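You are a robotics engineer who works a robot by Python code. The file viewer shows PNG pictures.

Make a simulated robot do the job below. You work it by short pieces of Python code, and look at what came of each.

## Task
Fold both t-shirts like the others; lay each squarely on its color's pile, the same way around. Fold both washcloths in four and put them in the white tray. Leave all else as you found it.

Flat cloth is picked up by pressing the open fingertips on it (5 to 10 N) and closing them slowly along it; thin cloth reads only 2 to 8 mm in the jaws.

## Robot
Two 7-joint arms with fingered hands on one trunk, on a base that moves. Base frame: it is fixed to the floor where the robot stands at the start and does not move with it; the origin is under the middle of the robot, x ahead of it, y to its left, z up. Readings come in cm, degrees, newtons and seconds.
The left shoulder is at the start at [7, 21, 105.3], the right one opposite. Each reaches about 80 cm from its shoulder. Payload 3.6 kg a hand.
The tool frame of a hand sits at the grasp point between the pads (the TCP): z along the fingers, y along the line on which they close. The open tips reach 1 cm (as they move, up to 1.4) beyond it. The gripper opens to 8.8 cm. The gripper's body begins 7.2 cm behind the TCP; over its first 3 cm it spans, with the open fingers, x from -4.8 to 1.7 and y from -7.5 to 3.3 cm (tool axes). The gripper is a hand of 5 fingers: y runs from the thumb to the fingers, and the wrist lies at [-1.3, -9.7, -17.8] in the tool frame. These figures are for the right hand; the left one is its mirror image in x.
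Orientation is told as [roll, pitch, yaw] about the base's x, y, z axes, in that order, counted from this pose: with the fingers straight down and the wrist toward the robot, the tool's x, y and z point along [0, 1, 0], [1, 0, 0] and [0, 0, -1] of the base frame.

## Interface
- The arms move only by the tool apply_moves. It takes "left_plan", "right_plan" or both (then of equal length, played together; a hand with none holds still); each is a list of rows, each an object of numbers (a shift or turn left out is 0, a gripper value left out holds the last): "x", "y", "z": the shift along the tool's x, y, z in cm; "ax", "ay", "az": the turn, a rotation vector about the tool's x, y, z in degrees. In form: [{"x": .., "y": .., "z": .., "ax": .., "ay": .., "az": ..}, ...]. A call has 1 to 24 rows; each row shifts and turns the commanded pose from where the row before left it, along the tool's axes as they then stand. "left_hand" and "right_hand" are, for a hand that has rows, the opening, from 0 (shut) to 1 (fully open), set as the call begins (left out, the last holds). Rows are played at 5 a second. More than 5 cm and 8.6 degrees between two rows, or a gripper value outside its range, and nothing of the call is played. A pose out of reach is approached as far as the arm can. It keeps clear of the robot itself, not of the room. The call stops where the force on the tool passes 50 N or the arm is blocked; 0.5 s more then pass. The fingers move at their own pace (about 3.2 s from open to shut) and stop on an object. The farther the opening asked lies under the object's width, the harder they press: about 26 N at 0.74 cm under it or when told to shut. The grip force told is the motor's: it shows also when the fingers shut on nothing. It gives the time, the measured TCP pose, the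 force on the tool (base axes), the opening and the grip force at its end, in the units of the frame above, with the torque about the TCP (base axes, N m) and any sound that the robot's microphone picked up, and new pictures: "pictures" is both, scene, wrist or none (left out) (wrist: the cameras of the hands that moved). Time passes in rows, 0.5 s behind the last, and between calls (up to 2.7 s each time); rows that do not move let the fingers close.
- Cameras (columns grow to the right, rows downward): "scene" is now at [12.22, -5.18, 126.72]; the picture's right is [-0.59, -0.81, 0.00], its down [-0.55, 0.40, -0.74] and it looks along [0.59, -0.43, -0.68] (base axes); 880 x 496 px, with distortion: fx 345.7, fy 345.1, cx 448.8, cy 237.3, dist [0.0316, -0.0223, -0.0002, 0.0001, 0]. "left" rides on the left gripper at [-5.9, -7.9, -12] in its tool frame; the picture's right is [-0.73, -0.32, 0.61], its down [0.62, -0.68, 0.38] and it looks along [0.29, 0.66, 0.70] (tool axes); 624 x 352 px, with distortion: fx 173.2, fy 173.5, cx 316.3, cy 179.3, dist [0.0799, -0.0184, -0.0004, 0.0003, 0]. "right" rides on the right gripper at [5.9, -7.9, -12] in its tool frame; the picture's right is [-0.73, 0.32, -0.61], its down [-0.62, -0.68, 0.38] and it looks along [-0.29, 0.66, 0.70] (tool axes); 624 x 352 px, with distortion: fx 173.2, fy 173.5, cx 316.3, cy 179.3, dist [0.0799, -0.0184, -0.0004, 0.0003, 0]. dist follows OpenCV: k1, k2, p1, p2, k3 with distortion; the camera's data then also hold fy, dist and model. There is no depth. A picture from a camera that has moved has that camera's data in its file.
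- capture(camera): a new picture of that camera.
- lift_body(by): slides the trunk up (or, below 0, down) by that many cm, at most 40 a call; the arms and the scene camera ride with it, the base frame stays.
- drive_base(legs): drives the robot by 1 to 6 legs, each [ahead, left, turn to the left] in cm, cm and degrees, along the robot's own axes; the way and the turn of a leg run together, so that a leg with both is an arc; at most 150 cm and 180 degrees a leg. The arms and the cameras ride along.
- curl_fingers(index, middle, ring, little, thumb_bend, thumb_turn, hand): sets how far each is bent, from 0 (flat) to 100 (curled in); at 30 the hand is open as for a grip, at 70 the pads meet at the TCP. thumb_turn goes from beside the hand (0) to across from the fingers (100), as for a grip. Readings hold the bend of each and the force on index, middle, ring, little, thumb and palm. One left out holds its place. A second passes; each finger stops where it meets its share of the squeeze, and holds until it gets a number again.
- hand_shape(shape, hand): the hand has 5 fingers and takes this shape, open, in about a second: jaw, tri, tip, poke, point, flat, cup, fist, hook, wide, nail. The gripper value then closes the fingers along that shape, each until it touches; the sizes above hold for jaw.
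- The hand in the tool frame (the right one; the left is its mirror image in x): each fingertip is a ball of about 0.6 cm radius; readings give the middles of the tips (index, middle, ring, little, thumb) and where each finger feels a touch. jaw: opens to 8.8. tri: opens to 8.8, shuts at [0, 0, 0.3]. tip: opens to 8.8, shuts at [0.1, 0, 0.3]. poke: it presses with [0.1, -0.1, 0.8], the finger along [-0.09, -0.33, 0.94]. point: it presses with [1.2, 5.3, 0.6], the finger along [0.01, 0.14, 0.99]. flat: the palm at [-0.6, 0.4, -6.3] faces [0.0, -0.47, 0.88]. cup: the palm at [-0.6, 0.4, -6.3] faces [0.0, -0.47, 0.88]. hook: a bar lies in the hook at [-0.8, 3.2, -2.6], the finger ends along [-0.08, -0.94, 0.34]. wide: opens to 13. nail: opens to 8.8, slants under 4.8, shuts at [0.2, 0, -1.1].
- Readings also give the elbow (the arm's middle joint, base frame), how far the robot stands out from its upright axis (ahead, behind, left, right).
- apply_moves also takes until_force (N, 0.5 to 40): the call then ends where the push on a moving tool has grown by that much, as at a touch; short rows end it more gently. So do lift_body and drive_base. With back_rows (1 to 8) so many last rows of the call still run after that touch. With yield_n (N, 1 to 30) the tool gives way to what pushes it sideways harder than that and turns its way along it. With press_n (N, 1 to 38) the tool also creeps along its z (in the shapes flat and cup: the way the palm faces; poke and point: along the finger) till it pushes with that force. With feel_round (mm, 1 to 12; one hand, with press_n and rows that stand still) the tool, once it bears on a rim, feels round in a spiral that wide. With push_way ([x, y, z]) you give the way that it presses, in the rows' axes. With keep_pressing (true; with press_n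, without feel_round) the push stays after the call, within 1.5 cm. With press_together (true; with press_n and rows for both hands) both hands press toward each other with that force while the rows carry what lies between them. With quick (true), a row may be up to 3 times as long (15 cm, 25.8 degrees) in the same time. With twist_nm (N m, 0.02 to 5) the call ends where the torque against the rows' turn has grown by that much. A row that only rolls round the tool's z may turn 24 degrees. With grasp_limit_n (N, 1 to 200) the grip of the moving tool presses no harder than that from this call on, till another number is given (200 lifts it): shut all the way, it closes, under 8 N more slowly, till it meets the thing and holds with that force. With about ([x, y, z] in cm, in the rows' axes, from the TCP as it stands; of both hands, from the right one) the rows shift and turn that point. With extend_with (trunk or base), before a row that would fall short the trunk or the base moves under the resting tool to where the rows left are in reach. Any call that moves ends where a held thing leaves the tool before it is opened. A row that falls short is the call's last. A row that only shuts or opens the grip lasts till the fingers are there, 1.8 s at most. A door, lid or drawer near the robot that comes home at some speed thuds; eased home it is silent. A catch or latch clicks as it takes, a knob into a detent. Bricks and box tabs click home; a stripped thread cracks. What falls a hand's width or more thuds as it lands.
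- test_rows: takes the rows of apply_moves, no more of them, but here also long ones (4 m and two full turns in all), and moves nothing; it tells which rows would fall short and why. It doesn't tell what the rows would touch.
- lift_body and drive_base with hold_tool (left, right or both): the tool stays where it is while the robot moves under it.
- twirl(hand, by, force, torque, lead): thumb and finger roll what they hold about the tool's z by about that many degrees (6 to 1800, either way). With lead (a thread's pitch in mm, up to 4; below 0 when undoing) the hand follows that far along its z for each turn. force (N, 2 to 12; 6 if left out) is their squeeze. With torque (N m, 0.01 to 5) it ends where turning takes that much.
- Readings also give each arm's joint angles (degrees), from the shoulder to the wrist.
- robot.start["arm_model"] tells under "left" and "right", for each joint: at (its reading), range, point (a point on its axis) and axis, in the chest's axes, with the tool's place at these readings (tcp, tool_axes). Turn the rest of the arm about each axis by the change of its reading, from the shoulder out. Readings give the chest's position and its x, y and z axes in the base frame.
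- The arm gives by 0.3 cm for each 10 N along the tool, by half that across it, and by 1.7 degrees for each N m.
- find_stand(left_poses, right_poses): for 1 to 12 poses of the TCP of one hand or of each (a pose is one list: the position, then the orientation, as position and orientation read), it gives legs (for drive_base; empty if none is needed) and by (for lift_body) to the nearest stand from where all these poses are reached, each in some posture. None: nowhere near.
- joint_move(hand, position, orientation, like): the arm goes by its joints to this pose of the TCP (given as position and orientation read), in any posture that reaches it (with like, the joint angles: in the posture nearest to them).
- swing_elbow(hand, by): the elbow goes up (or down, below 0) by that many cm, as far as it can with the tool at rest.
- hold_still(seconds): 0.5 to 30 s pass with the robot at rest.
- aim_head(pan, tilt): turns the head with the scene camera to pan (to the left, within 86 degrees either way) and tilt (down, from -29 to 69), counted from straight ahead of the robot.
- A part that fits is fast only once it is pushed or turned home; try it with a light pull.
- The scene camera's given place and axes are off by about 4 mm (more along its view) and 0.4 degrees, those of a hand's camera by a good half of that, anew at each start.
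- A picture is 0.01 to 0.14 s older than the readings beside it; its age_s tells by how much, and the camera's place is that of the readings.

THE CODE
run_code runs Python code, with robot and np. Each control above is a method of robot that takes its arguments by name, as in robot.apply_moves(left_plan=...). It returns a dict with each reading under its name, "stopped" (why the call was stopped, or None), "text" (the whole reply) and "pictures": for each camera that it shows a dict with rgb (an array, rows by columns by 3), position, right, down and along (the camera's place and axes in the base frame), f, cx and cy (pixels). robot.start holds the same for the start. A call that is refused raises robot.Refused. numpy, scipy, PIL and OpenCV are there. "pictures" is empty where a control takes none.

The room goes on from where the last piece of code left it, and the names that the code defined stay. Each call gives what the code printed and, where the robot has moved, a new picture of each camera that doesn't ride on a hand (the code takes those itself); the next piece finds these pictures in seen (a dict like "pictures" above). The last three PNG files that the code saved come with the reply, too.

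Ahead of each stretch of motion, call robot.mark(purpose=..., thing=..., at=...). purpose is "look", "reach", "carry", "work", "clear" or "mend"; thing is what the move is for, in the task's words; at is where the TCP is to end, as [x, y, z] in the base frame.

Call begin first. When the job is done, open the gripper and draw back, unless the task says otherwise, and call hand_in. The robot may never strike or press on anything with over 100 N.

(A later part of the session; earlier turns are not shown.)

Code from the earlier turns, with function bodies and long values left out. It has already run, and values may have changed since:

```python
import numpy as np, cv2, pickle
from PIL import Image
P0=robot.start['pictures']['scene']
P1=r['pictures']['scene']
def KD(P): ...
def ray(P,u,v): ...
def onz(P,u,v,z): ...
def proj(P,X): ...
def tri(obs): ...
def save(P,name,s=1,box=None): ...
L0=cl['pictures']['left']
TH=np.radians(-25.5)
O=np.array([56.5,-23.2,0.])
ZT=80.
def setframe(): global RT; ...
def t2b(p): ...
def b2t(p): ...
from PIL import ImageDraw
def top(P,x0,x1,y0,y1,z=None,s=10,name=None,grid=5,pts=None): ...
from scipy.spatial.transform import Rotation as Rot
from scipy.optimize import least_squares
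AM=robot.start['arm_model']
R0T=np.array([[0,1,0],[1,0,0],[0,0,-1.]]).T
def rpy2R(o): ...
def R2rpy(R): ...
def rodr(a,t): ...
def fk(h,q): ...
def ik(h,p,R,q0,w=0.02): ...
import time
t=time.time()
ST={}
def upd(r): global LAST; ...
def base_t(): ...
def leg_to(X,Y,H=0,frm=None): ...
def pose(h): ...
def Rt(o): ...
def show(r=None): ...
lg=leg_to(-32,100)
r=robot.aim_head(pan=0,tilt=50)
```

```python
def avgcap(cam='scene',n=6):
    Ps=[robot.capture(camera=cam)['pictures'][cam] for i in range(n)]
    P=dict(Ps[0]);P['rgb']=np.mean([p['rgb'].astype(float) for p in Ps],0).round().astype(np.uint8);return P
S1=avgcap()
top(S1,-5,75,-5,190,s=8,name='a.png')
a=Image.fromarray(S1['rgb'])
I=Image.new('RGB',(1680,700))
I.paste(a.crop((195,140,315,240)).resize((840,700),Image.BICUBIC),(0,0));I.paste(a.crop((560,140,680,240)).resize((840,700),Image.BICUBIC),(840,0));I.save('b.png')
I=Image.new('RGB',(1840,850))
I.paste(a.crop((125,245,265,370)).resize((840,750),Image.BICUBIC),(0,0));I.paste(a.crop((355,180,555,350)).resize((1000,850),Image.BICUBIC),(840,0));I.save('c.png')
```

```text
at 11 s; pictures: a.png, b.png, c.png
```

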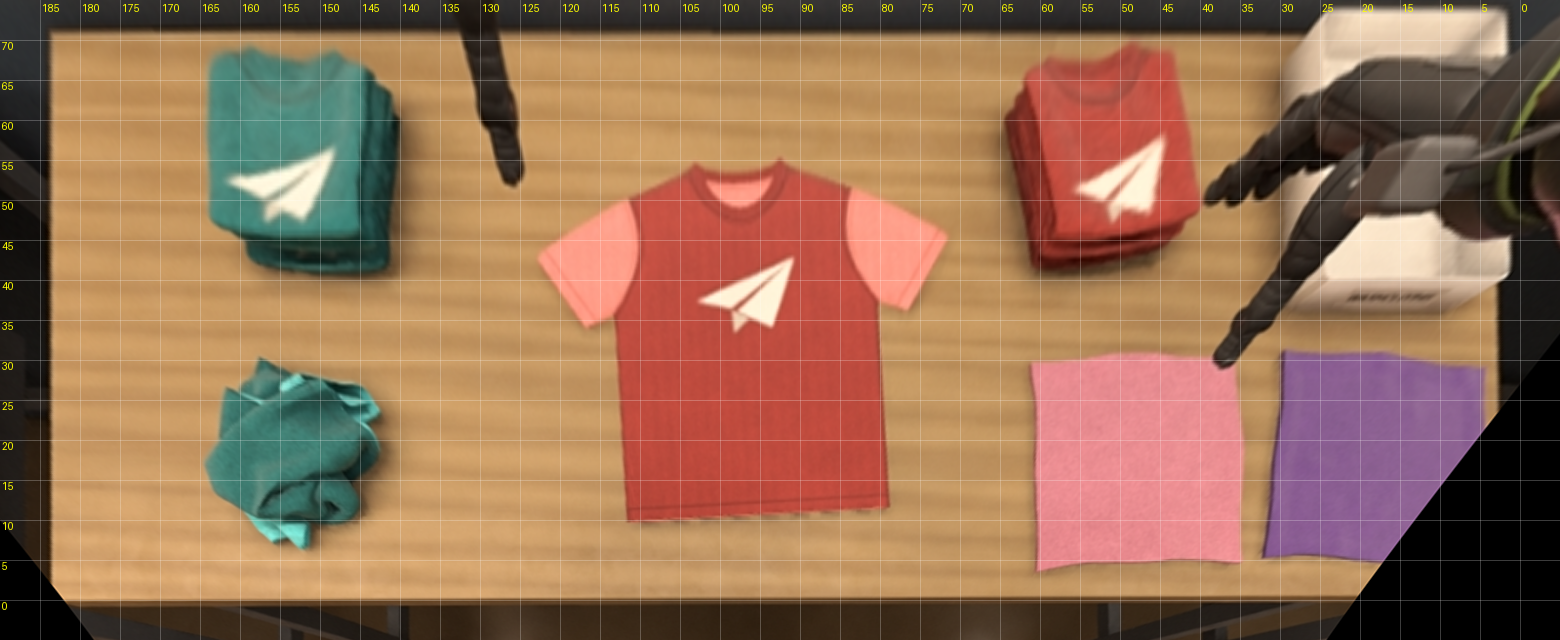

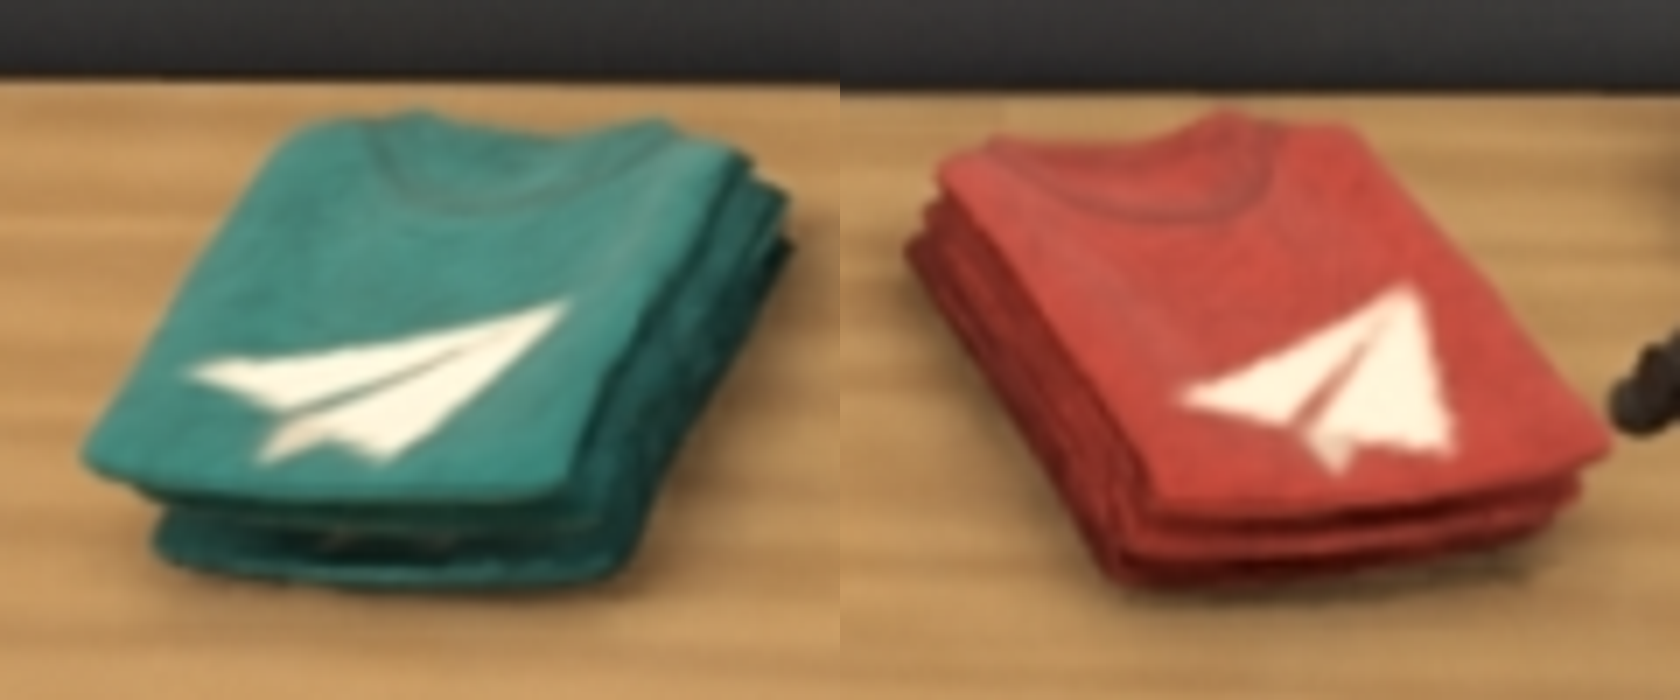

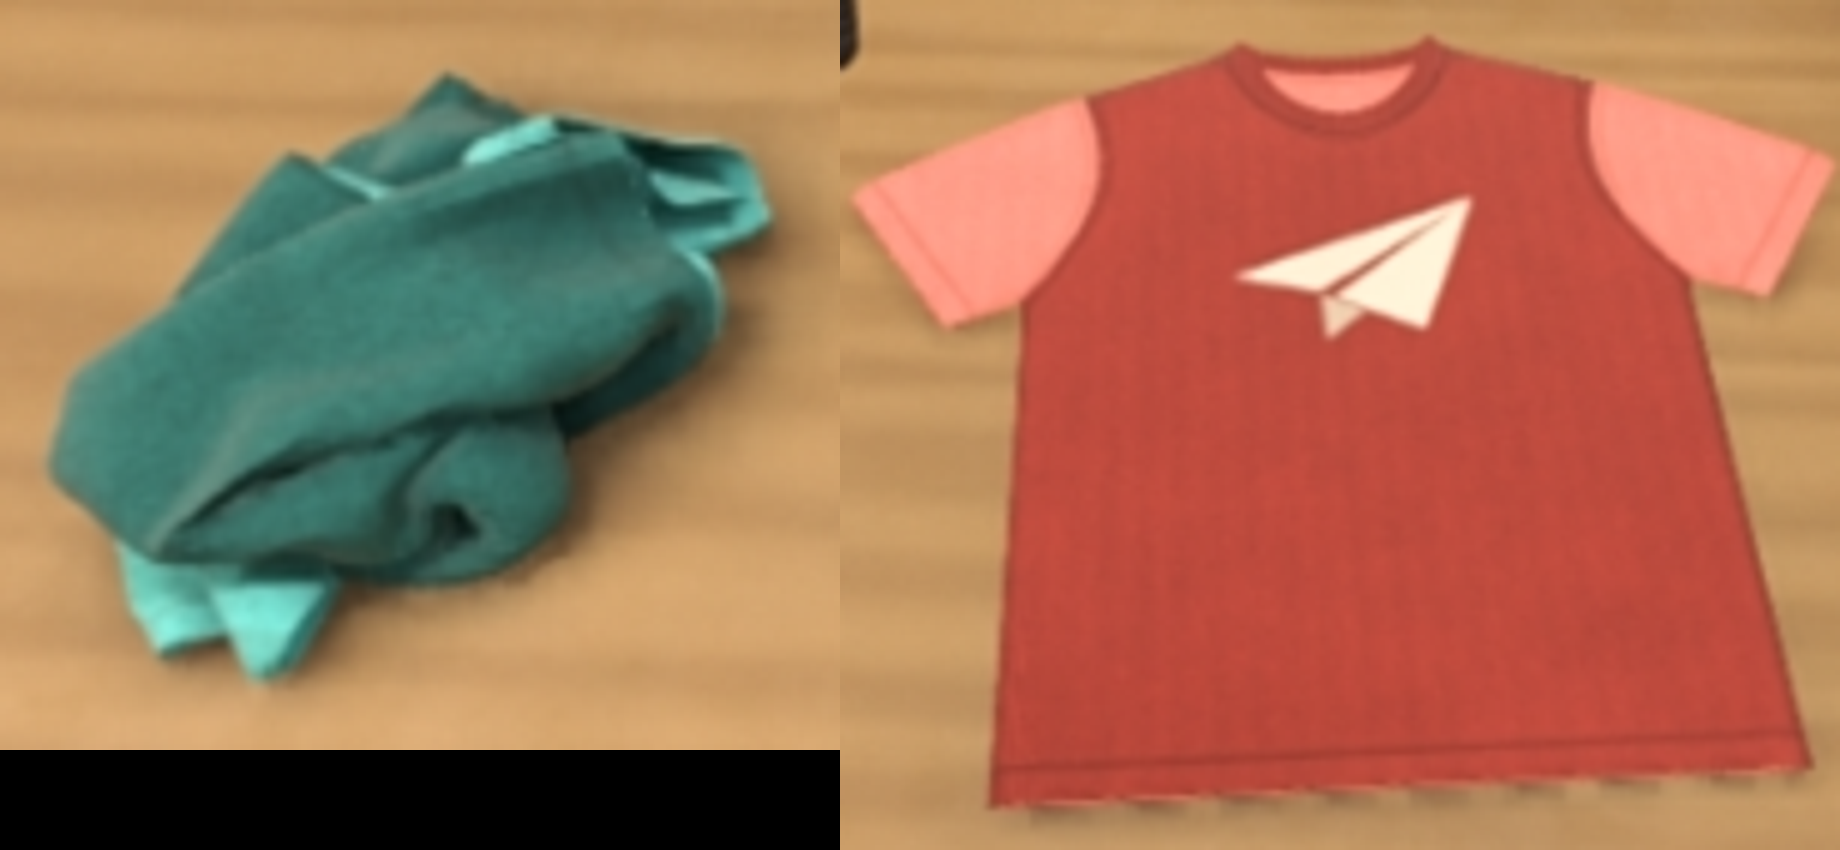

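```python
print(b2t(S1['position']), [b2t(onz(S1,445,488,z)).round(1) for z in (20,30,40)], b2t(onz(S1,445,495,80)))
# pile top: logo nose, logo left wing, near-right corner
def s1(u,v): return (S1,560+(u-840)/7-0.5,140+v/7-0.5)
for nm,o in {'nose':[s1(1410,285),(P0,389/2,251/2),(P1,520,133)],'wing':[s1(1178,400),(P0,279/2,277/2),(P1,484,133)]}.items():
    X=tri(o[:2]);print(nm,b2t(X).round(1),[(proj(P,X)[0]-[u,v]).round(1) for P,u,v in o])
top(S1,35,75,35,70,z=86.5,s=24,name='a.png',grid=2.5)
top(S1,5,60,68,128,z=80.3,s=20,name='b.png')
top(S1,35,75,135,170,z=86.5,s=24,name='c.png',grid=2.5);
```

```text
[-18.39247464  98.65199124 145.61      ] [array([-9.1, 99.9, 20. ]), array([-9.9, 99.8, 30. ]), array([-10.6,  99.7,  40. ])] [-14.4091011  99.3002834  80.       ]
nose [52.9 48.1 84.9] [array([ 0.7, -1.3]), array([-0.2,  1.4]), array([ 0.5, -0.2])]
wing [46.4 58.7 85.2] [array([ 0.8, -1.8]), array([-0.3,  1.9]), array([-2.3, -2.1])]
at 11 s; pictures: a.png, b.png, c.png
```

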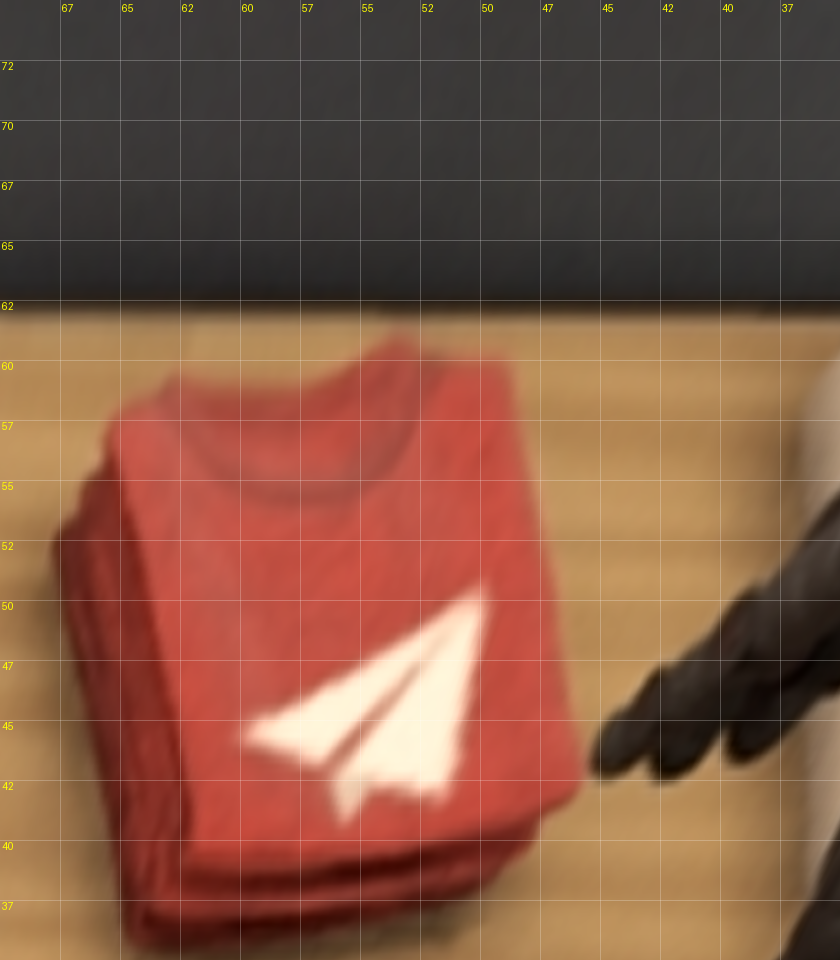

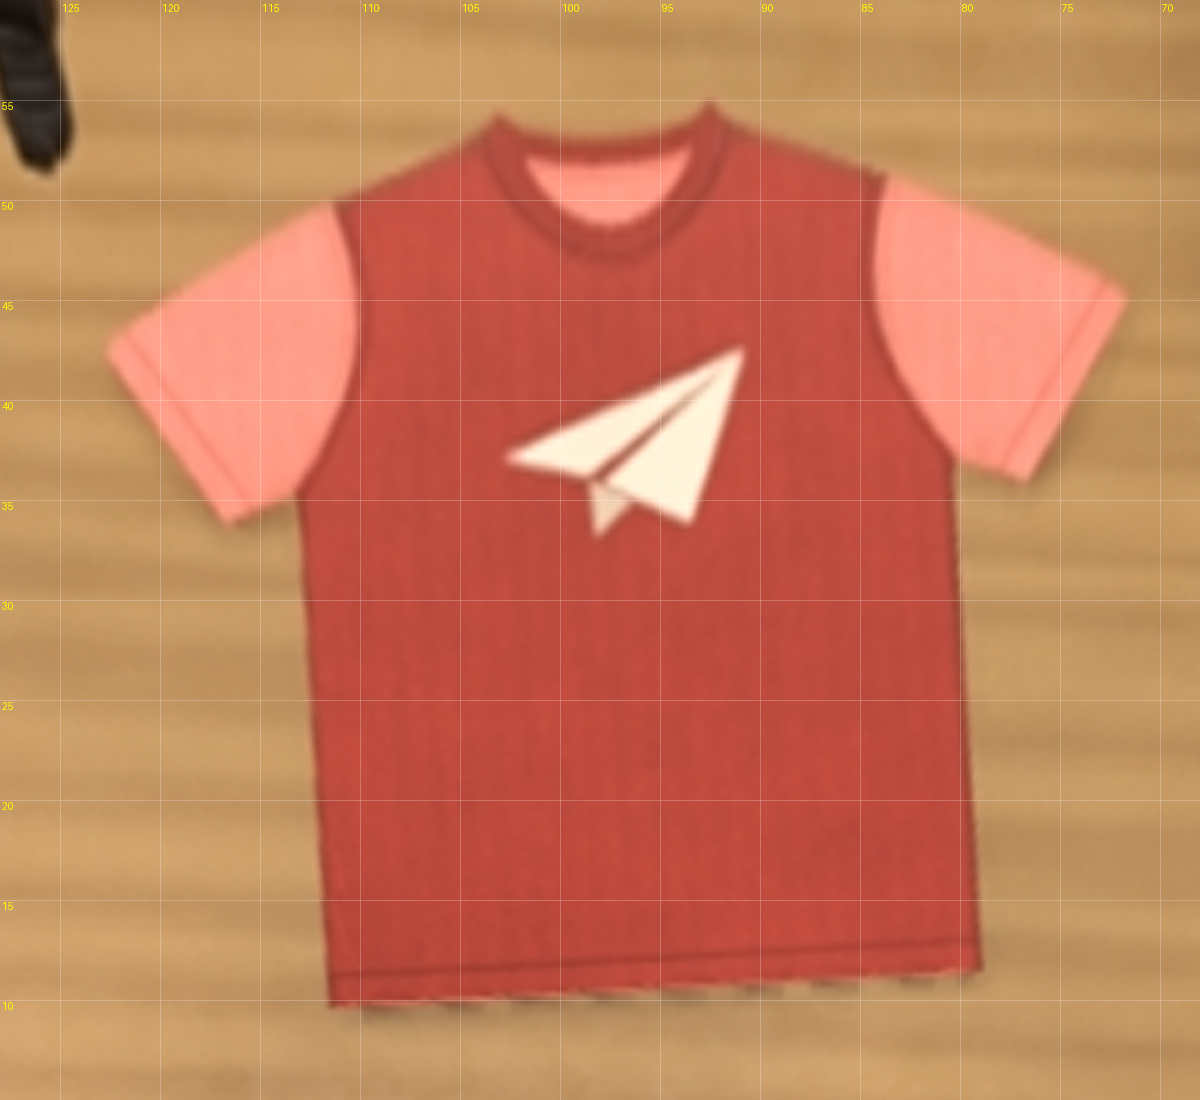

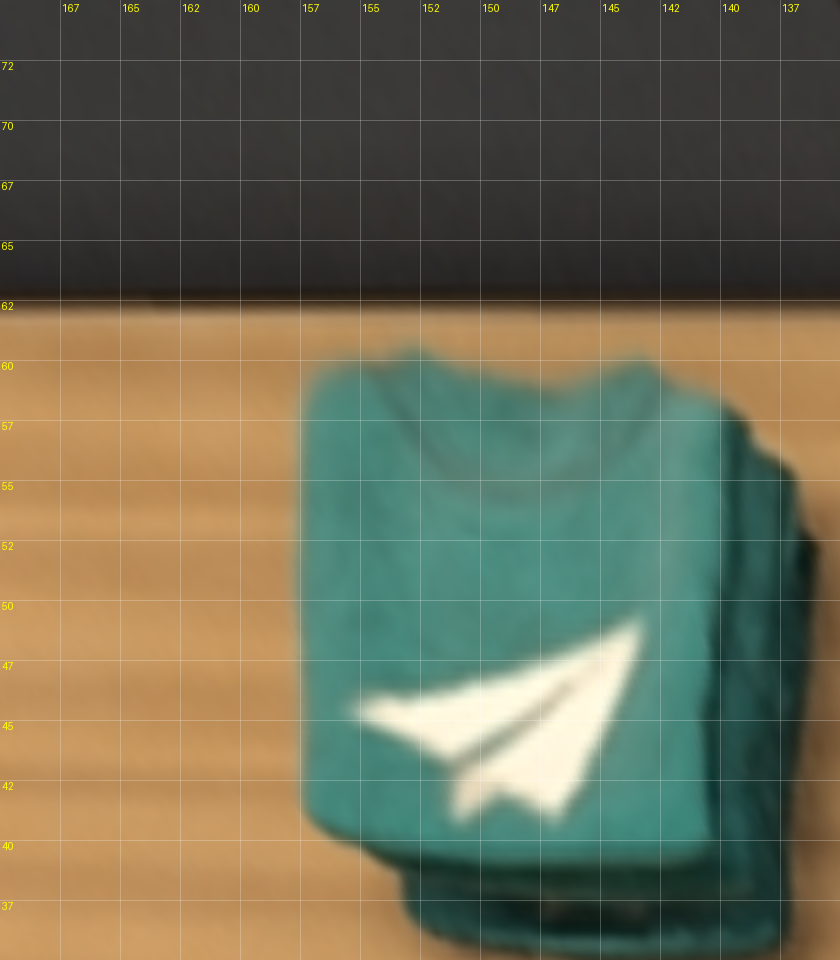

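```python
from scipy.spatial.transform import Slerp
from scipy.interpolate import CubicSpline, PchipInterpolator
def Rz(a): return Rot.from_euler('z',a,degrees=True).as_matrix()
def Rx(a): return Rot.from_euler('x',a,degrees=True).as_matrix()
def Ry(a): return Rot.from_euler('y',a,degrees=True).as_matrix()
def ori(yaw,fwd=0,left=0):
    # yaw about vertical, then fingers leaned forward (+X) by fwd and to the left (+Y) by left, table axes
    return Ry(-fwd)@Rx(left)@Rz(yaw)@R0T
def chk(h,p,R,base,cz=None,q0=None):
    cz=ST['chest position'][2] if cz is None else cz
    Rb=Rz(base[2] if len(base)>2 else 0)
    pc=Rb.T@(np.array(p,float)-[base[0],base[1],cz])
    q,e=ik(h,pc,Rb.T@R,np.array([50,45,-75,90,60,-40,0.]) if q0 is None else q0)
    return round(float(e),1),q.round().astype(int).tolist()
def rows_of(start,poses):
    p,R=start;out=[]
    for p2,R2 in poses:
        d=R.T@(np.array(p2)-p);a=np.degrees(Rot.from_matrix(R.T@R2).as_rotvec())
        out.append(dict(x=float(d[0]),y=float(d[1]),z=float(d[2]),ax=float(a[0]),ay=float(a[1]),az=float(a[2])))
        p,R=np.array(p2,float),R2
    return out
def ease(n,a=0.25,b=0.25):
    t=np.linspace(0,1,401);v=np.ones_like(t)
    if a>0: v=np.minimum(v,0.25+0.75*t/a)
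    if b>0: v=np.minimum(v,0.2+0.8*(1-t)/b)
    s=np.concatenate([[0],np.cumsum((v[1:]+v[:-1])/2)]);s/=s[-1]
    return np.interp(np.arange(1,n+1)/n,t,s)
def plan(W,step=3.5,astep=7.0,n=None,a=.25,b=.25,lin=False):
    # W: hand -> list of (p,R or None) waypoints, same count; starts at the present pose
    K={};
    for h,w in W.items():
        p,R=pose(h);L=[(p,R)]
        for x in w:
            pp,RR=x if isinstance(x,tuple) else (x,None)
            L.append((np.array(pp,float),L[-1][1] if RR is None else RR))
        K[h]=L
    m=len(next(iter(K.values())))
    seg=[max(max(np.linalg.norm(L[i+1][0]-L[i][0])/step,np.degrees(Rot.from_matrix(L[i][1].T@L[i+1][1]).magnitude())/astep,1e-3) for L in K.values()) for i in range(m-1)]
    u=np.concatenate([[0],np.cumsum(seg)]);tot=u[-1];u/=tot
    nn=n or max(1,int(np.ceil(tot*(1+0.4*(a+b)))))
    while True:
        s=np.clip(ease(nn,a,b),0,1);out={}
        for h,L in K.items():
            Pm=np.array([l[0] for l in L])
            ps=np.stack([np.interp(s,u,Pm[:,k]) for k in range(3)],1) if (lin or m==2) else PchipInterpolator(u,Pm)(s)
            Rs=Slerp(u,Rot.from_matrix([l[1] for l in L]))(s).as_matrix()
            out[h]=list(zip(ps,Rs))
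        ok=all(np.linalg.norm([r['x'],r['y'],r['z']])<4.95 and np.linalg.norm([r['ax'],r['ay'],r['az']])<8.5 for h in out for r in rows_of(pose(h),out[h]))
        if ok: return out
        nn+=1
def test(T):
    n=len(next(iter(T.values())));k=int(np.ceil(n/24))
    idx=sorted(set(list(range(k-1,n,k))+[n-1]))[-24:]
    r=robot.test_rows(**{h+'_plan':rows_of(pose(h),[T[h][i] for i in idx]) for h in T});print(n,'rows:',r['text']);return r
def play(T,open=None,still=0,quiet=False,**kw):
    rows={h:rows_of(pose(h),T[h])+[{'x':0.}]*still for h in T}
    n=len(next(iter(rows.values())));k=int(np.ceil(n/24));c=int(np.ceil(n/k))
    for i in range(0,n,c):
        A={h+'_plan':rows[h][i:i+c] for h in rows}
        if open is not None and i==0:
            for h in rows:
                o=open.get(h) if isinstance(open,dict) else open
                if o is not None: A[h+'_hand']=float(np.clip(o/8.8,0,1))
        r=upd(robot.apply_moves(**A,**kw))
        if r['stopped']: break
    if not quiet or r['stopped']: show()
    return r
def go(W,open=None,step=3.5,astep=7.,n=None,a=.25,b=.25,lin=False,**kw):
    return play(plan(W,step,astep,n,a,b,lin),open=open,**kw)
def mark(purpose,thing,p): robot.mark(purpose=purpose,thing=thing,at=[float(x) for x in t2b(p)])
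def wrist(hs=('left','right'),name='w.png',s=1.5):
    global WP
    WP={h:avgcap(h,3) for h in hs}
    save(np.concatenate([WP[h]['rgb'] for h in hs],1),name,s)
# red shirt frame
c0=np.array([10.6,95.25]);ang=3.2;eu=np.array([np.cos(np.radians(ang)),np.sin(np.radians(ang))]);ev=np.array([-eu[1],eu[0]])
def sh(u,v,z): return np.array([*(c0+u*eu+v*ev),z])
for base in ((-21,100),(-21,106)):
  for v in(-8.7,8.7):
    for fw in (0,15):
        print(base,v,fw,chk('right',sh(39.3,v,81),ori(90+ang,fw),base),chk('right',sh(39.3,v-np.sign(v)*16,97),ori(90+ang,fw),base),chk('left',sh(2,v,81),ori(-90+ang),base))
```

```text
(-21, 100) -8.7 0 (9.6, [68, 5, -95, 11, 132, -60, -103]) (6.8, [80, -8, -90, 11, 123, -66, -83]) (0.0, [45, 12, -89, 92, 50, -47, -7])
(-21, 100) -8.7 15 (6.2, [65, 5, -85, 11, 125, -52, -113]) (3.2, [79, -9, -86, 11, 118, -57, -90]) (0.0, [45, 12, -89, 92, 50, -47, -7])
(-21, 100) 8.7 0 (10.8, [67, -9, -99, 11, 131, -51, -91]) (5.8, [81, 4, -95, 11, 131, -74, -94]) (0.0, [38, 42, -81, 111, 59, -45, -24])
(-21, 100) 8.7 15 (7.5, [65, -10, -88, 11, 120, -42, -99]) (2.1, [79, 4, -85, 11, 122, -66, -102]) (0.0, [38, 42, -81, 111, 59, -45, -24])
(-21, 106) -8.7 0 (9.7, [68, 10, -95, 11, 133, -63, -107]) (5.8, [81, -3, -91, 11, 126, -70, -87]) (0.0, [46, 1, -89, 81, 50, -47, -6])
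(-21, 106) -8.7 15 (6.3, [66, 10, -94, 11, 137, -54, -118]) (2.1, [79, -4, -82, 11, 116, -62, -95]) (0.0, [46, 1, -89, 81, 50, -47, -6])
(-21, 106) 8.7 0 (9.7, [68, -4, -99, 11, 134, -54, -96]) (5.9, [81, 9, -95, 11, 132, -77, -98]) (0.0, [41, 32, -85, 107, 53, -46, -14])
(-21, 106) 8.7 15 (6.3, [65, -5, -89, 11, 124, -46, -104]) (2.2, [80, 9, -86, 11, 124, -69, -107]) (0.0, [41, 32, -85, 107, 53, -46, -14])
at 11 s; pictures: none, as the robot has not moved
```

```python
mark("look","room between trunk and table",pose('left')[0])
r=upd(robot.aim_head(pan=0,tilt=69));S2=r['pictures']['scene']
print(b2t(S2['position']))
for v in (400,440,470,495): print(v,[ (b2t(onz(S2,447,v,z))[:2]-base_t()[:2]).round(1) for z in (25,80,100,120)])
```

```text
[-20.62037735  98.630789   143.39      ]
400 [array([2.9, 0.6]), array([6.6, 0.3]), array([8. , 0.2]), array([9.4, 0.1])]
440 [array([-7.8,  0.6]), array([0.9, 0.3]), array([4.1, 0.2]), array([7.2, 0.1])]
470 [array([-15.4,   0.5]), array([-3.1,  0.3]), array([1.3, 0.2]), array([5.7, 0.1])]
495 [array([-21.3,   0.5]), array([-6.3,  0.3]), array([-0.9,  0.2]), array([4.6, 0.1])]
at 12 s; pictures: scene
```

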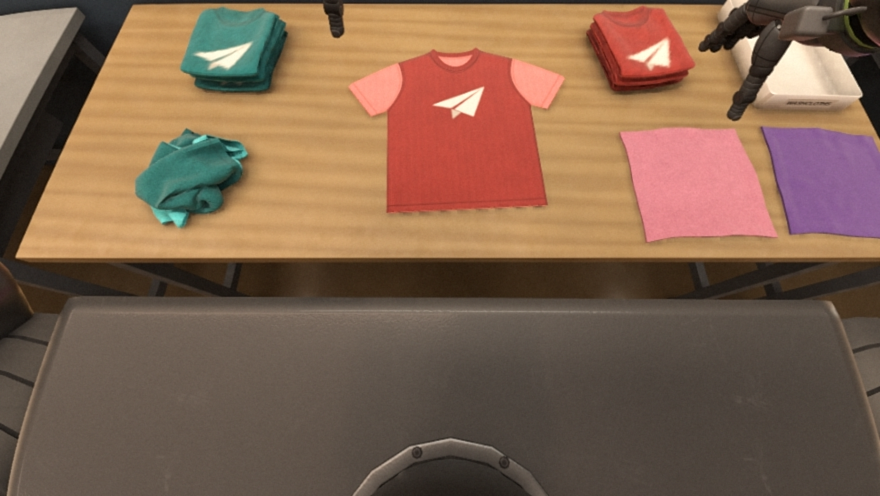

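```python
for base,cz in (((-21,102,20),118),((-21,108,20),118),((-21,104,25),120),((-21,104,20),115)):
  print(base,cz)
  for v in(-8.7,8.7):
    for yw,fw in ((90,15),(78,15)):
        vv=v-np.sign(v)*16
        print(' ',v,yw,fw,chk('right',sh(39.3,v,81),ori(yw+ang,fw),base,cz),chk('right',sh(39.3,vv,97),ori(yw+ang,fw),base,cz),chk('left',sh(2,v,81),ori(-yw+ang),base,cz),chk('left',sh(2,vv,97),ori(-yw+ang),base,cz))
```

```text
(-21, 102, 20) 118
  -8.7 90 15 (0.0, [59, 41, -62, 37, 109, -61, -99]) (0.0, [82, 37, -82, 58, 107, -58, -65]) (0.0, [56, -12, -95, 82, 65, -52, -15]) (0.0, [89, 17, -95, 116, 93, -49, -11])
  -8.7 78 15 (0.0, [54, 45, -58, 49, 105, -52, -84]) (0.0, [79, 41, -78, 66, 96, -52, -47]) (0.0, [54, -11, -95, 86, 52, -53, 5]) (0.0, [90, 18, -96, 120, 81, -48, 10])
  8.7 90 15 (0.0, [62, 23, -63, 37, 96, -53, -82]) (0.0, [82, 52, -83, 58, 117, -64, -80]) (0.0, [61, 19, -95, 105, 74, -49, -23]) (0.0, [87, -10, -94, 96, 88, -50, -1])
  8.7 78 15 (0.0, [59, 29, -65, 49, 90, -44, -63]) (0.0, [77, 56, -76, 67, 108, -57, -65]) (0.0, [59, 21, -95, 110, 60, -49, -4]) (0.0, [89, -10, -95, 100, 76, -50, 20])
(-21, 108, 20) 118
  -8.7 90 15 (0.0, [60, 42, -60, 29, 112, -66, -109]) (0.0, [82, 45, -82, 62, 110, -60, -69]) (0.8, [48, -21, -90, 72, 59, -55, -18]) (0.0, [89, 6, -95, 110, 89, -49, -4])
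  -8.7 78 15 (0.0, [52, 48, -54, 43, 109, -57, -93]) (0.0, [78, 49, -77, 70, 101, -53, -52]) (0.2, [46, -21, -90, 74, 47, -57, -1]) (0.0, [91, 6, -97, 114, 77, -48, 18])
  8.7 90 15 (0.0, [60, 32, -64, 44, 100, -54, -84]) (0.0, [83, 57, -84, 54, 121, -68, -88]) (0.0, [60, 9, -96, 100, 69, -49, -17]) (0.0, [83, -21, -91, 85, 84, -54, -2])
  8.7 78 15 (0.0, [56, 36, -60, 54, 92, -46, -67]) (0.0, [76, 61, -75, 63, 114, -60, -73]) (0.0, [59, 10, -97, 104, 56, -50, 3]) (0.0, [87, -21, -94, 89, 76, -52, 19])
(-21, 104, 25) 120
  -8.7 90 15 (0.0, [51, 48, -55, 40, 110, -61, -103]) (0.0, [78, 49, -79, 66, 106, -56, -64]) (0.0, [49, -21, -93, 70, 64, -53, -24]) (0.0, [85, 8, -96, 109, 92, -49, -13])
  -8.7 78 15 (0.0, [43, 51, -46, 50, 105, -52, -88]) (0.0, [74, 52, -75, 73, 96, -50, -47]) (0.0, [46, -19, -93, 75, 51, -54, -6]) (0.0, [86, 8, -97, 114, 79, -48, 8])
  8.7 90 15 (0.0, [58, 35, -65, 46, 101, -49, -81]) (0.0, [76, 63, -78, 62, 117, -63, -83]) (0.0, [58, 10, -96, 97, 74, -50, -28]) (0.0, [82, -19, -94, 88, 86, -52, -6])
  8.7 78 15 (0.0, [52, 38, -59, 55, 89, -43, -63]) (0.0, [68, 66, -68, 70, 110, -56, -68]) (0.0, [56, 12, -95, 101, 60, -49, -9]) (0.0, [83, -18, -95, 92, 74, -52, 14])
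(-21, 104, 20) 115
  -8.7 90 15 (0.0, [62, 46, -66, 43, 112, -62, -97]) (0.0, [87, 40, -85, 60, 110, -60, -65]) (0.0, [60, -15, -95, 81, 68, -53, -11]) (0.0, [93, 13, -94, 114, 97, -49, -8])
  -8.7 78 15 (0.0, [56, 50, -59, 53, 107, -54, -82]) (0.0, [84, 44, -81, 68, 100, -54, -47]) (0.0, [59, -14, -96, 86, 55, -54, 9]) (0.0, [95, 14, -95, 119, 85, -48, 13])
  8.7 90 15 (0.0, [65, 30, -68, 46, 99, -54, -77]) (0.0, [88, 54, -87, 58, 120, -67, -81]) (0.0, [66, 16, -97, 107, 75, -49, -17]) (0.0, [92, -14, -92, 93, 93, -50, -1])
  8.7 78 15 (0.0, [60, 34, -65, 56, 89, -47, -59]) (0.0, [82, 59, -79, 66, 112, -60, -66]) (0.0, [65, 17, -97, 111, 61, -49, 3]) (0.0, [95, -13, -94, 97, 82, -50, 20])
at 12 s; pictures: none, as the robot has not moved
```

```python
def oriT(yaw,lx=0,ly=0): return Rz(yaw)@R0T@Ry(lx)@Rx(-ly)
mark("reach","red t-shirt",sh(2,-8.7,84))
upd(robot.drive_base(legs=[leg_to(-21,101,20)]));show()
upd(robot.lift_body(by=-7))
upd(robot.aim_head(pan=-22,tilt=54));show()
S3=avgcap();top(S3,0,60,68,128,z=80.3,s=20,name='b.png',pts=[sh(0,16.35,0),sh(0,-16.35,0),sh(44.1,5.25,0),sh(44.1,-5.25,0)]);wrist()
```

```text
t 14.7 stopped None base [-21.  101.3  19.8] chest z 125.23
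  left [ 18.6  126.58 120.78] [ 0.1  0.1 19.7] F [-0.  -0.1  0.1] open 8.78 gf 0.0 ff [0.0, 0.1, 0.0, 0.0, 0.0, 0.0] q [138, 40, -117, 124, 87, -69, 83]
  right [ 28.24  86.3  114.72] [ 0.   0.1 19.8] F [ 0.2 -0.4 -0.1] open 8.77 gf 0.0 ff [0.0, 0.0, 0.0, 0.0, 0.0, 0.0] q [142, 87, -126, 136, 75, -75, 51]
t 17.4 stopped None base [-21.  101.3  19.8] chest z 118.3
  left [ 18.63 126.6  113.72] [ 0.1  0.2 19.7] F [ 0.1 -0.4  0.4] open 8.78 gf 0.2 ff [0.1, 0.0, 0.0, 0.0, 0.0, 0.0] q [138, 40, -117, 124, 86, -69, 83]
  right [ 28.27  86.33 107.73] [-0.   0.2 19.8] F [-0.1 -0.6  0. ] open 8.77 gf 0.0 ff [0.1, 0.0, 0.0, 0.1, 0.1, 0.0] q [142, 87, -126, 136, 75, -75, 51]
at 17 s; pictures: scene, b.png, w.png
```

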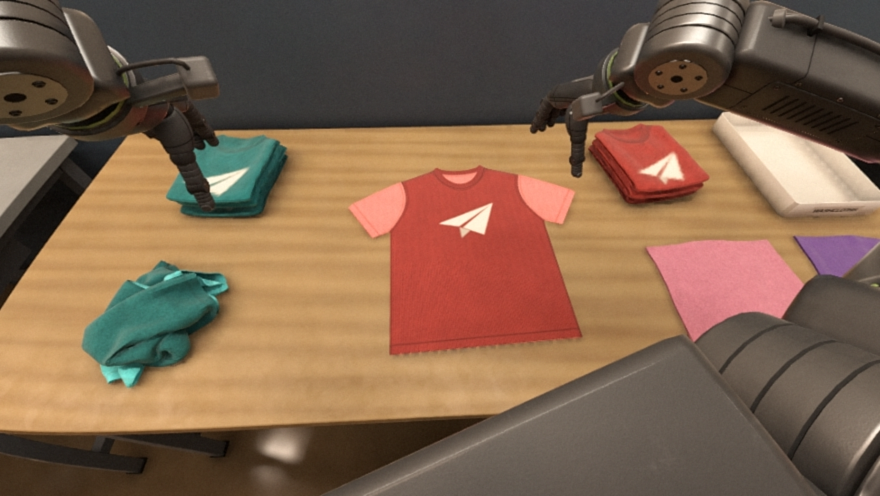

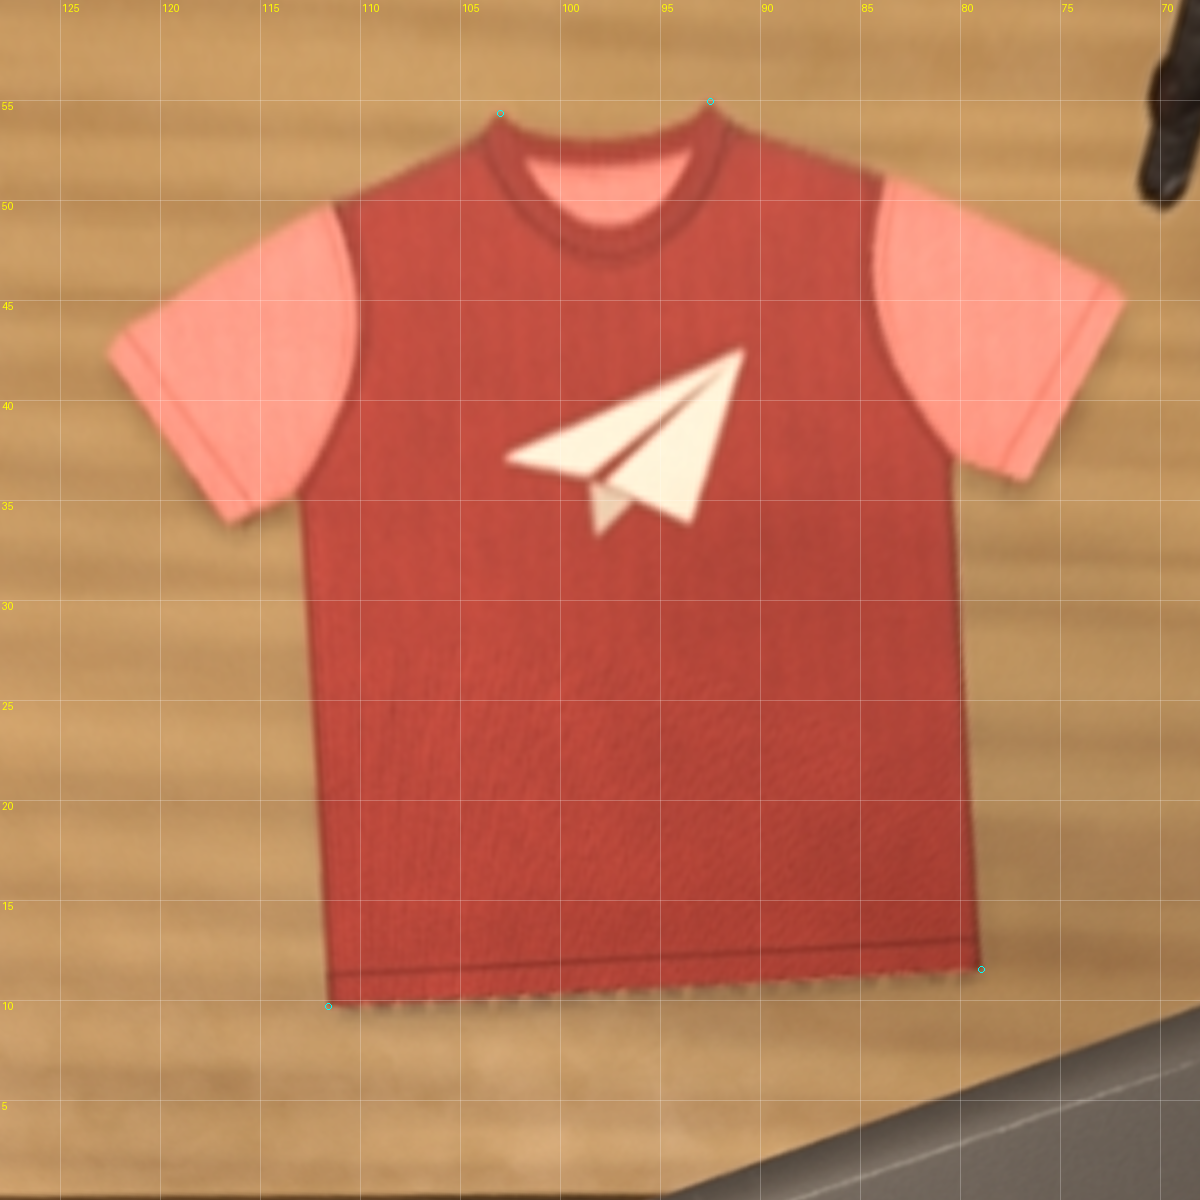

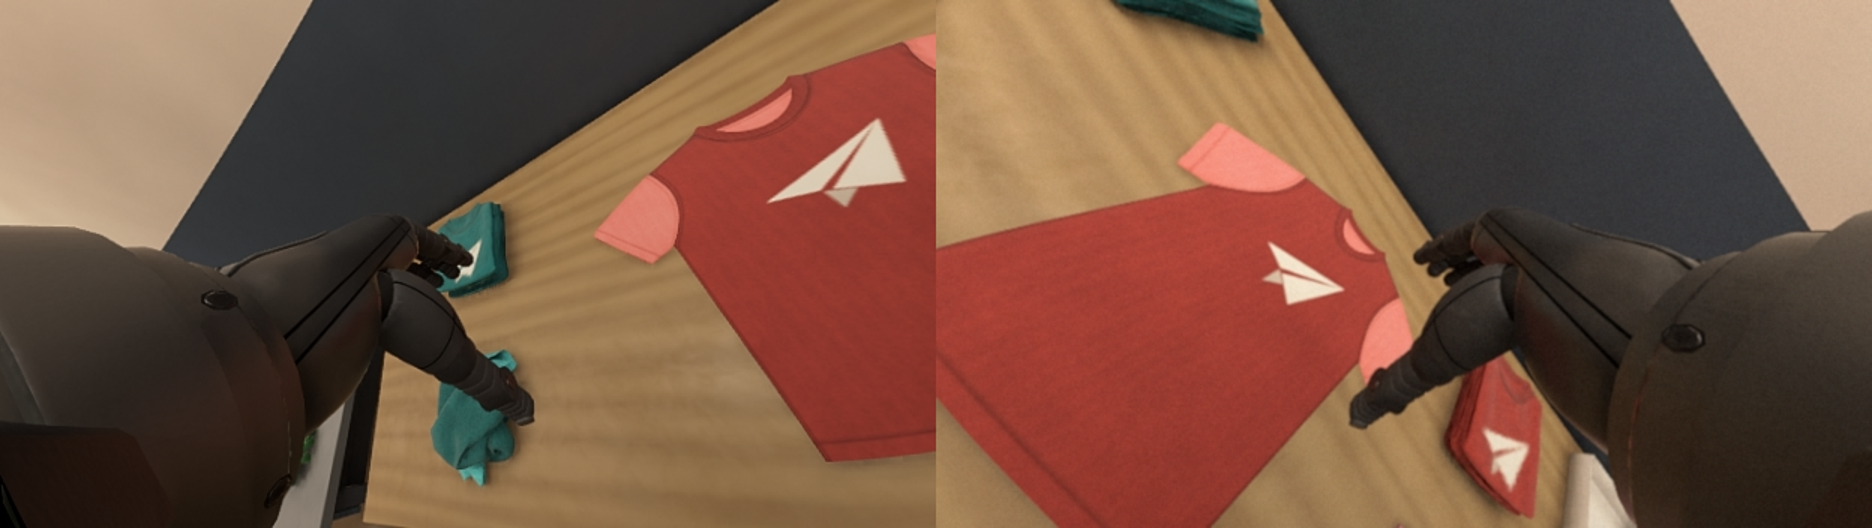

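```python
pts=[sh(0,16.35,0),sh(0,-16.35,0),sh(44.1,5.25,0),sh(44.1,-5.25,0),(42.6,90.8),(37.1,102.8),(42.5,122.7),(33.7,116.6)]
top(WP['left'],0,60,68,128,z=80.3,s=14,name='a.png',pts=pts);top(WP['right'],0,60,68,128,z=80.3,s=14,name='b.png',pts=pts)
RR=oriT(86+ang,-10);RL=oriT(-88+ang)
T=plan({'right':[(sh(36,-8.7,92),oriT(70,-8)),(sh(39.2,-8.7,83.5),RR)],'left':[(sh(2,-4,92),oriT(-65)),(sh(2.0,-8.7,83.5),RL)]},step=4.5,astep=8)
test(T)
```

```text
16 rows: every row is in reach
left fingertips at the last pose, as now bent (base frame): [[103.4, 45.1, 83.4], [104.7, 44.5, 83.3], [106.0, 44.0, 83.6], [107.3, 43.7, 85.2], [107.3, 54.2, 83.5]]
right fingertips at the last pose, as now bent (base frame): [[141.8, 40.0, 83.3], [143.1, 39.4, 83.5], [144.3, 38.8, 84.0], [145.1, 38.2, 85.8], [137.8, 30.9, 83.5]]
at 17 s; pictures: scene, a.png, b.png
```

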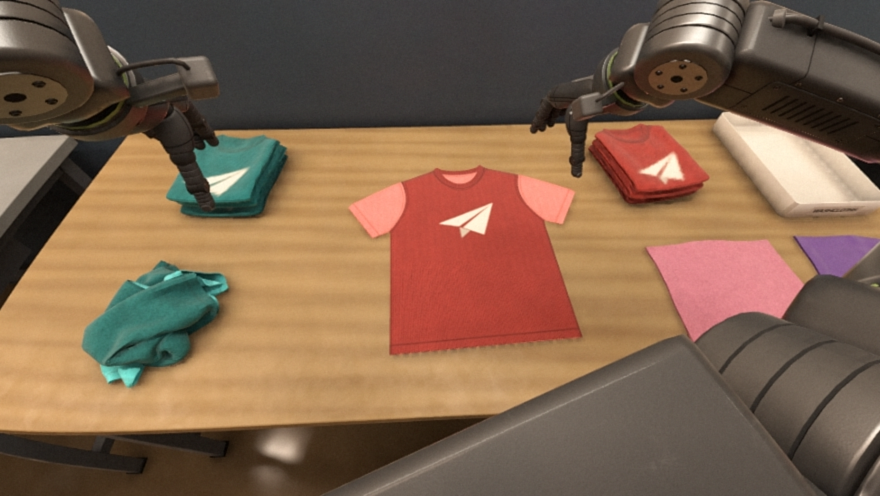

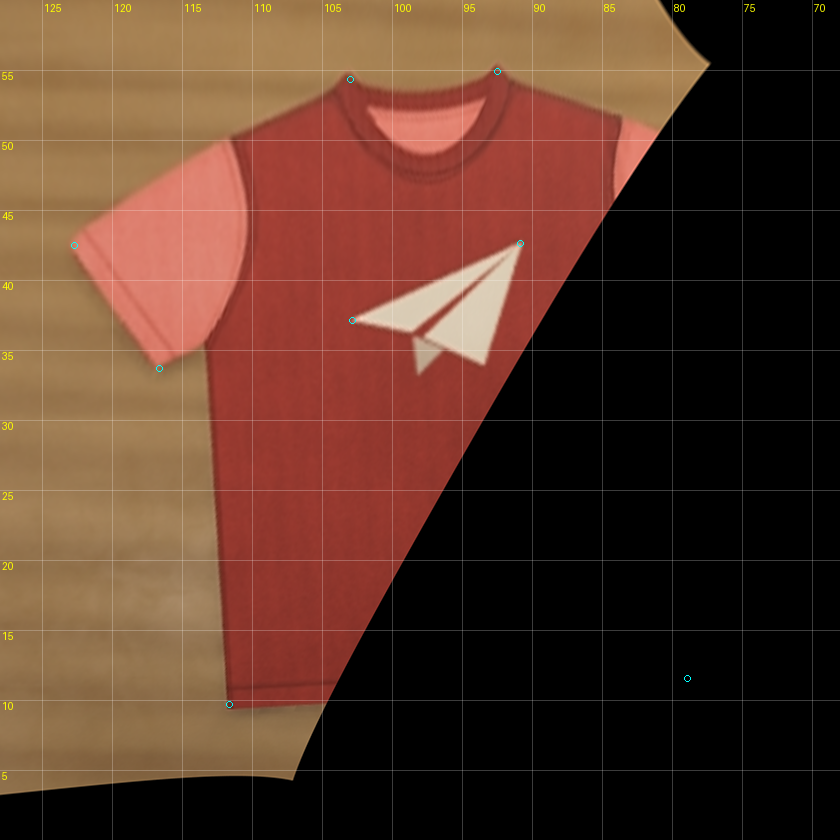

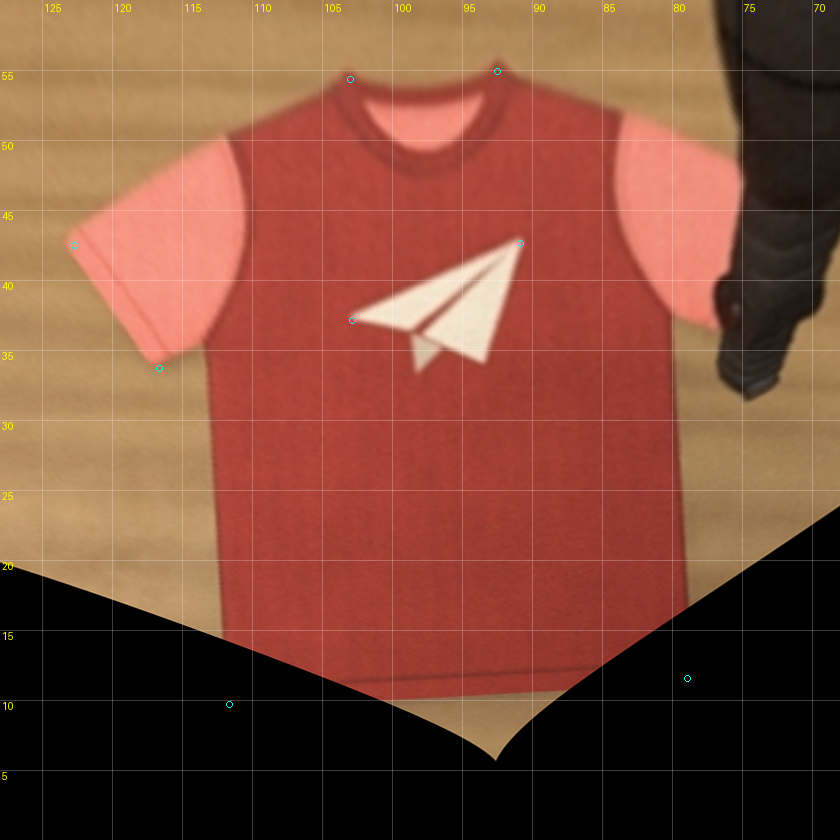

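```python
mark("reach","red t-shirt, left fold line",sh(2,8.7,81.5))
T=plan({'right':[(sh(36,6,93),oriT(70,-8)),(sh(39.2,8.7,84.5),RR)],'left':[(sh(2,12,93),oriT(-60)),(sh(2.0,8.7,84.5),RL)]},step=4.0,astep=7.5)
test(T)
play(T,open=5.0)
wrist()
```

```text
17 rows: every row is in reach
left fingertips at the last pose, as now bent (base frame): [[110.0, 61.1, 84.4], [111.3, 60.6, 84.3], [112.6, 60.1, 84.6], [113.9, 59.8, 86.2], [113.9, 70.3, 84.5]]
right fingertips at the last pose, as now bent (base frame): [[148.4, 56.1, 84.3], [149.7, 55.5, 84.5], [150.9, 54.9, 85.0], [151.7, 54.3, 86.8], [144.4, 47.0, 84.5]]
t 22.0 stopped None base [-21.  101.3  19.8] chest z 118.3
  left [ 12.14 104.1   84.56] [  0.    0.3 -84.9] F [ 0.2 -0.2 -0.1] open 4.93 gf 0.1 ff [0.0, 0.0, 0.1, 0.0, 0.1, 0.1] q [109, -2, -141, 112, 61, 2, 31]
  right [ 49.25 106.26  84.58] [-10.1  -0.1  89.2] F [ 0.4 -0.1 -0.4] open 4.95 gf 0.1 ff [0.1, 0.0, 0.0, 0.0, 0.0, 0.0] q [75, 26, -93, 41, 121, -48, -74]
   ["left joints allow a turn about the tool's z of: [0.0, -70.0]", "right joints allow a turn about the tool's z of: [20.0, -10.0]"]
at 22 s; pictures: scene, w.png
```

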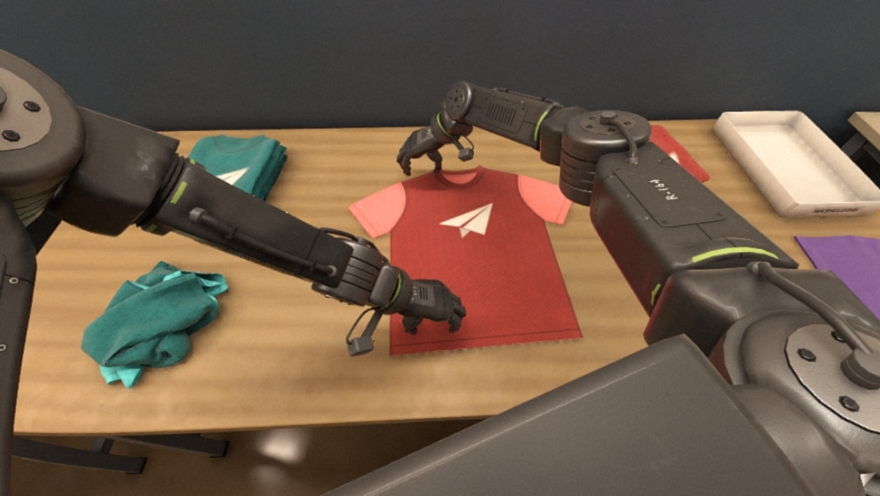

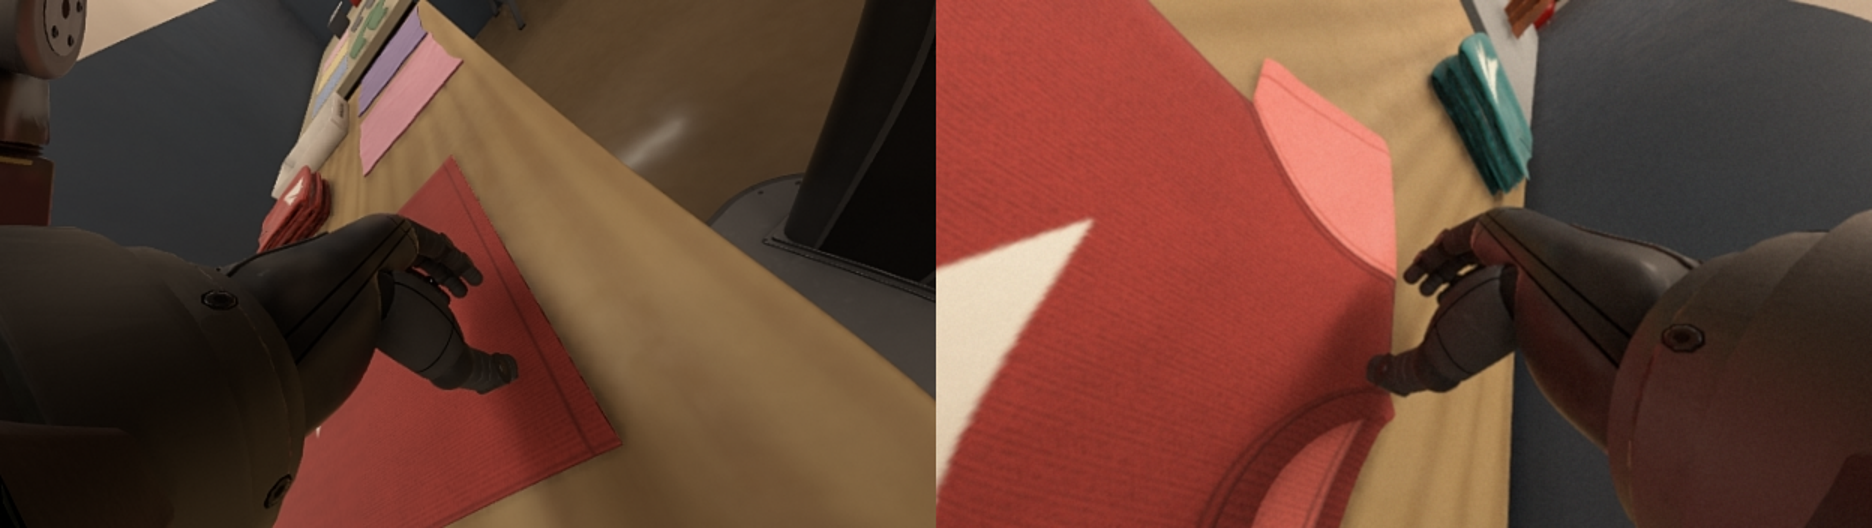

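```python
def pix(P,pt): return proj(P,t2b(pt))[0]
for nm,pt,o in (('hemL',sh(0,16.35,80.3),(WP['left'],621/1.5,444/1.5)),('hemR',sh(0,-16.35,80.3),(WP['left'],450/1.5,155/1.5)),('wing',(37.1,102.8,80.3),(WP['right'],(1094-936)/1.5,218/1.5)),('neck',sh(44.1,5.25,80.3),(WP['right'],(1394-936)/1.5,414/1.5))):
    print(nm,np.round(pt,1),b2t(tri([(S3,*pix(S3,pt)),o])).round(2))
def tips(h):
    p,R=pose(h);return np.array(ST[h+'_fingertips'])@R.T+p
print(tips('left').round(1),tips('right').round(1),ST['left_fingertips'])
top(WP['right'],35,60,90,125,z=80.3,s=25,name='a.png',pts=tips('right'));
```

```text
hemL [  9.7 111.6  80.3] [  8.75 111.19  82.97]
hemR [11.5 78.9 80.3] [11.31 79.1  80.71]
wing [ 37.1 102.8  80.3] [ 36.92 102.81  80.53]
neck [ 54.3 103.   80.3] [ 54.64 103.01  80.2 ]
[[ 11.9 101.   84.3]
 [ 13.3 101.   84.3]
 [ 14.7 101.1  84.5]
 [ 16.  101.1  85.6]
 [ 11.9 107.2  84.3]] [[ 48.9 109.4  84.2]
 [ 50.3 109.4  84.4]
 [ 51.6 109.4  85. ]
 [ 52.7 109.5  86.2]
 [ 49.2 103.2  84.4]] [[-0.54, 3.09, 0.29], [0.91, 3.18, 0.24], [2.33, 3.17, 0.02], [3.59, 3.33, -1.02], [0.01, -3.1, 0.26]]
at 22 s; pictures: a.png
```

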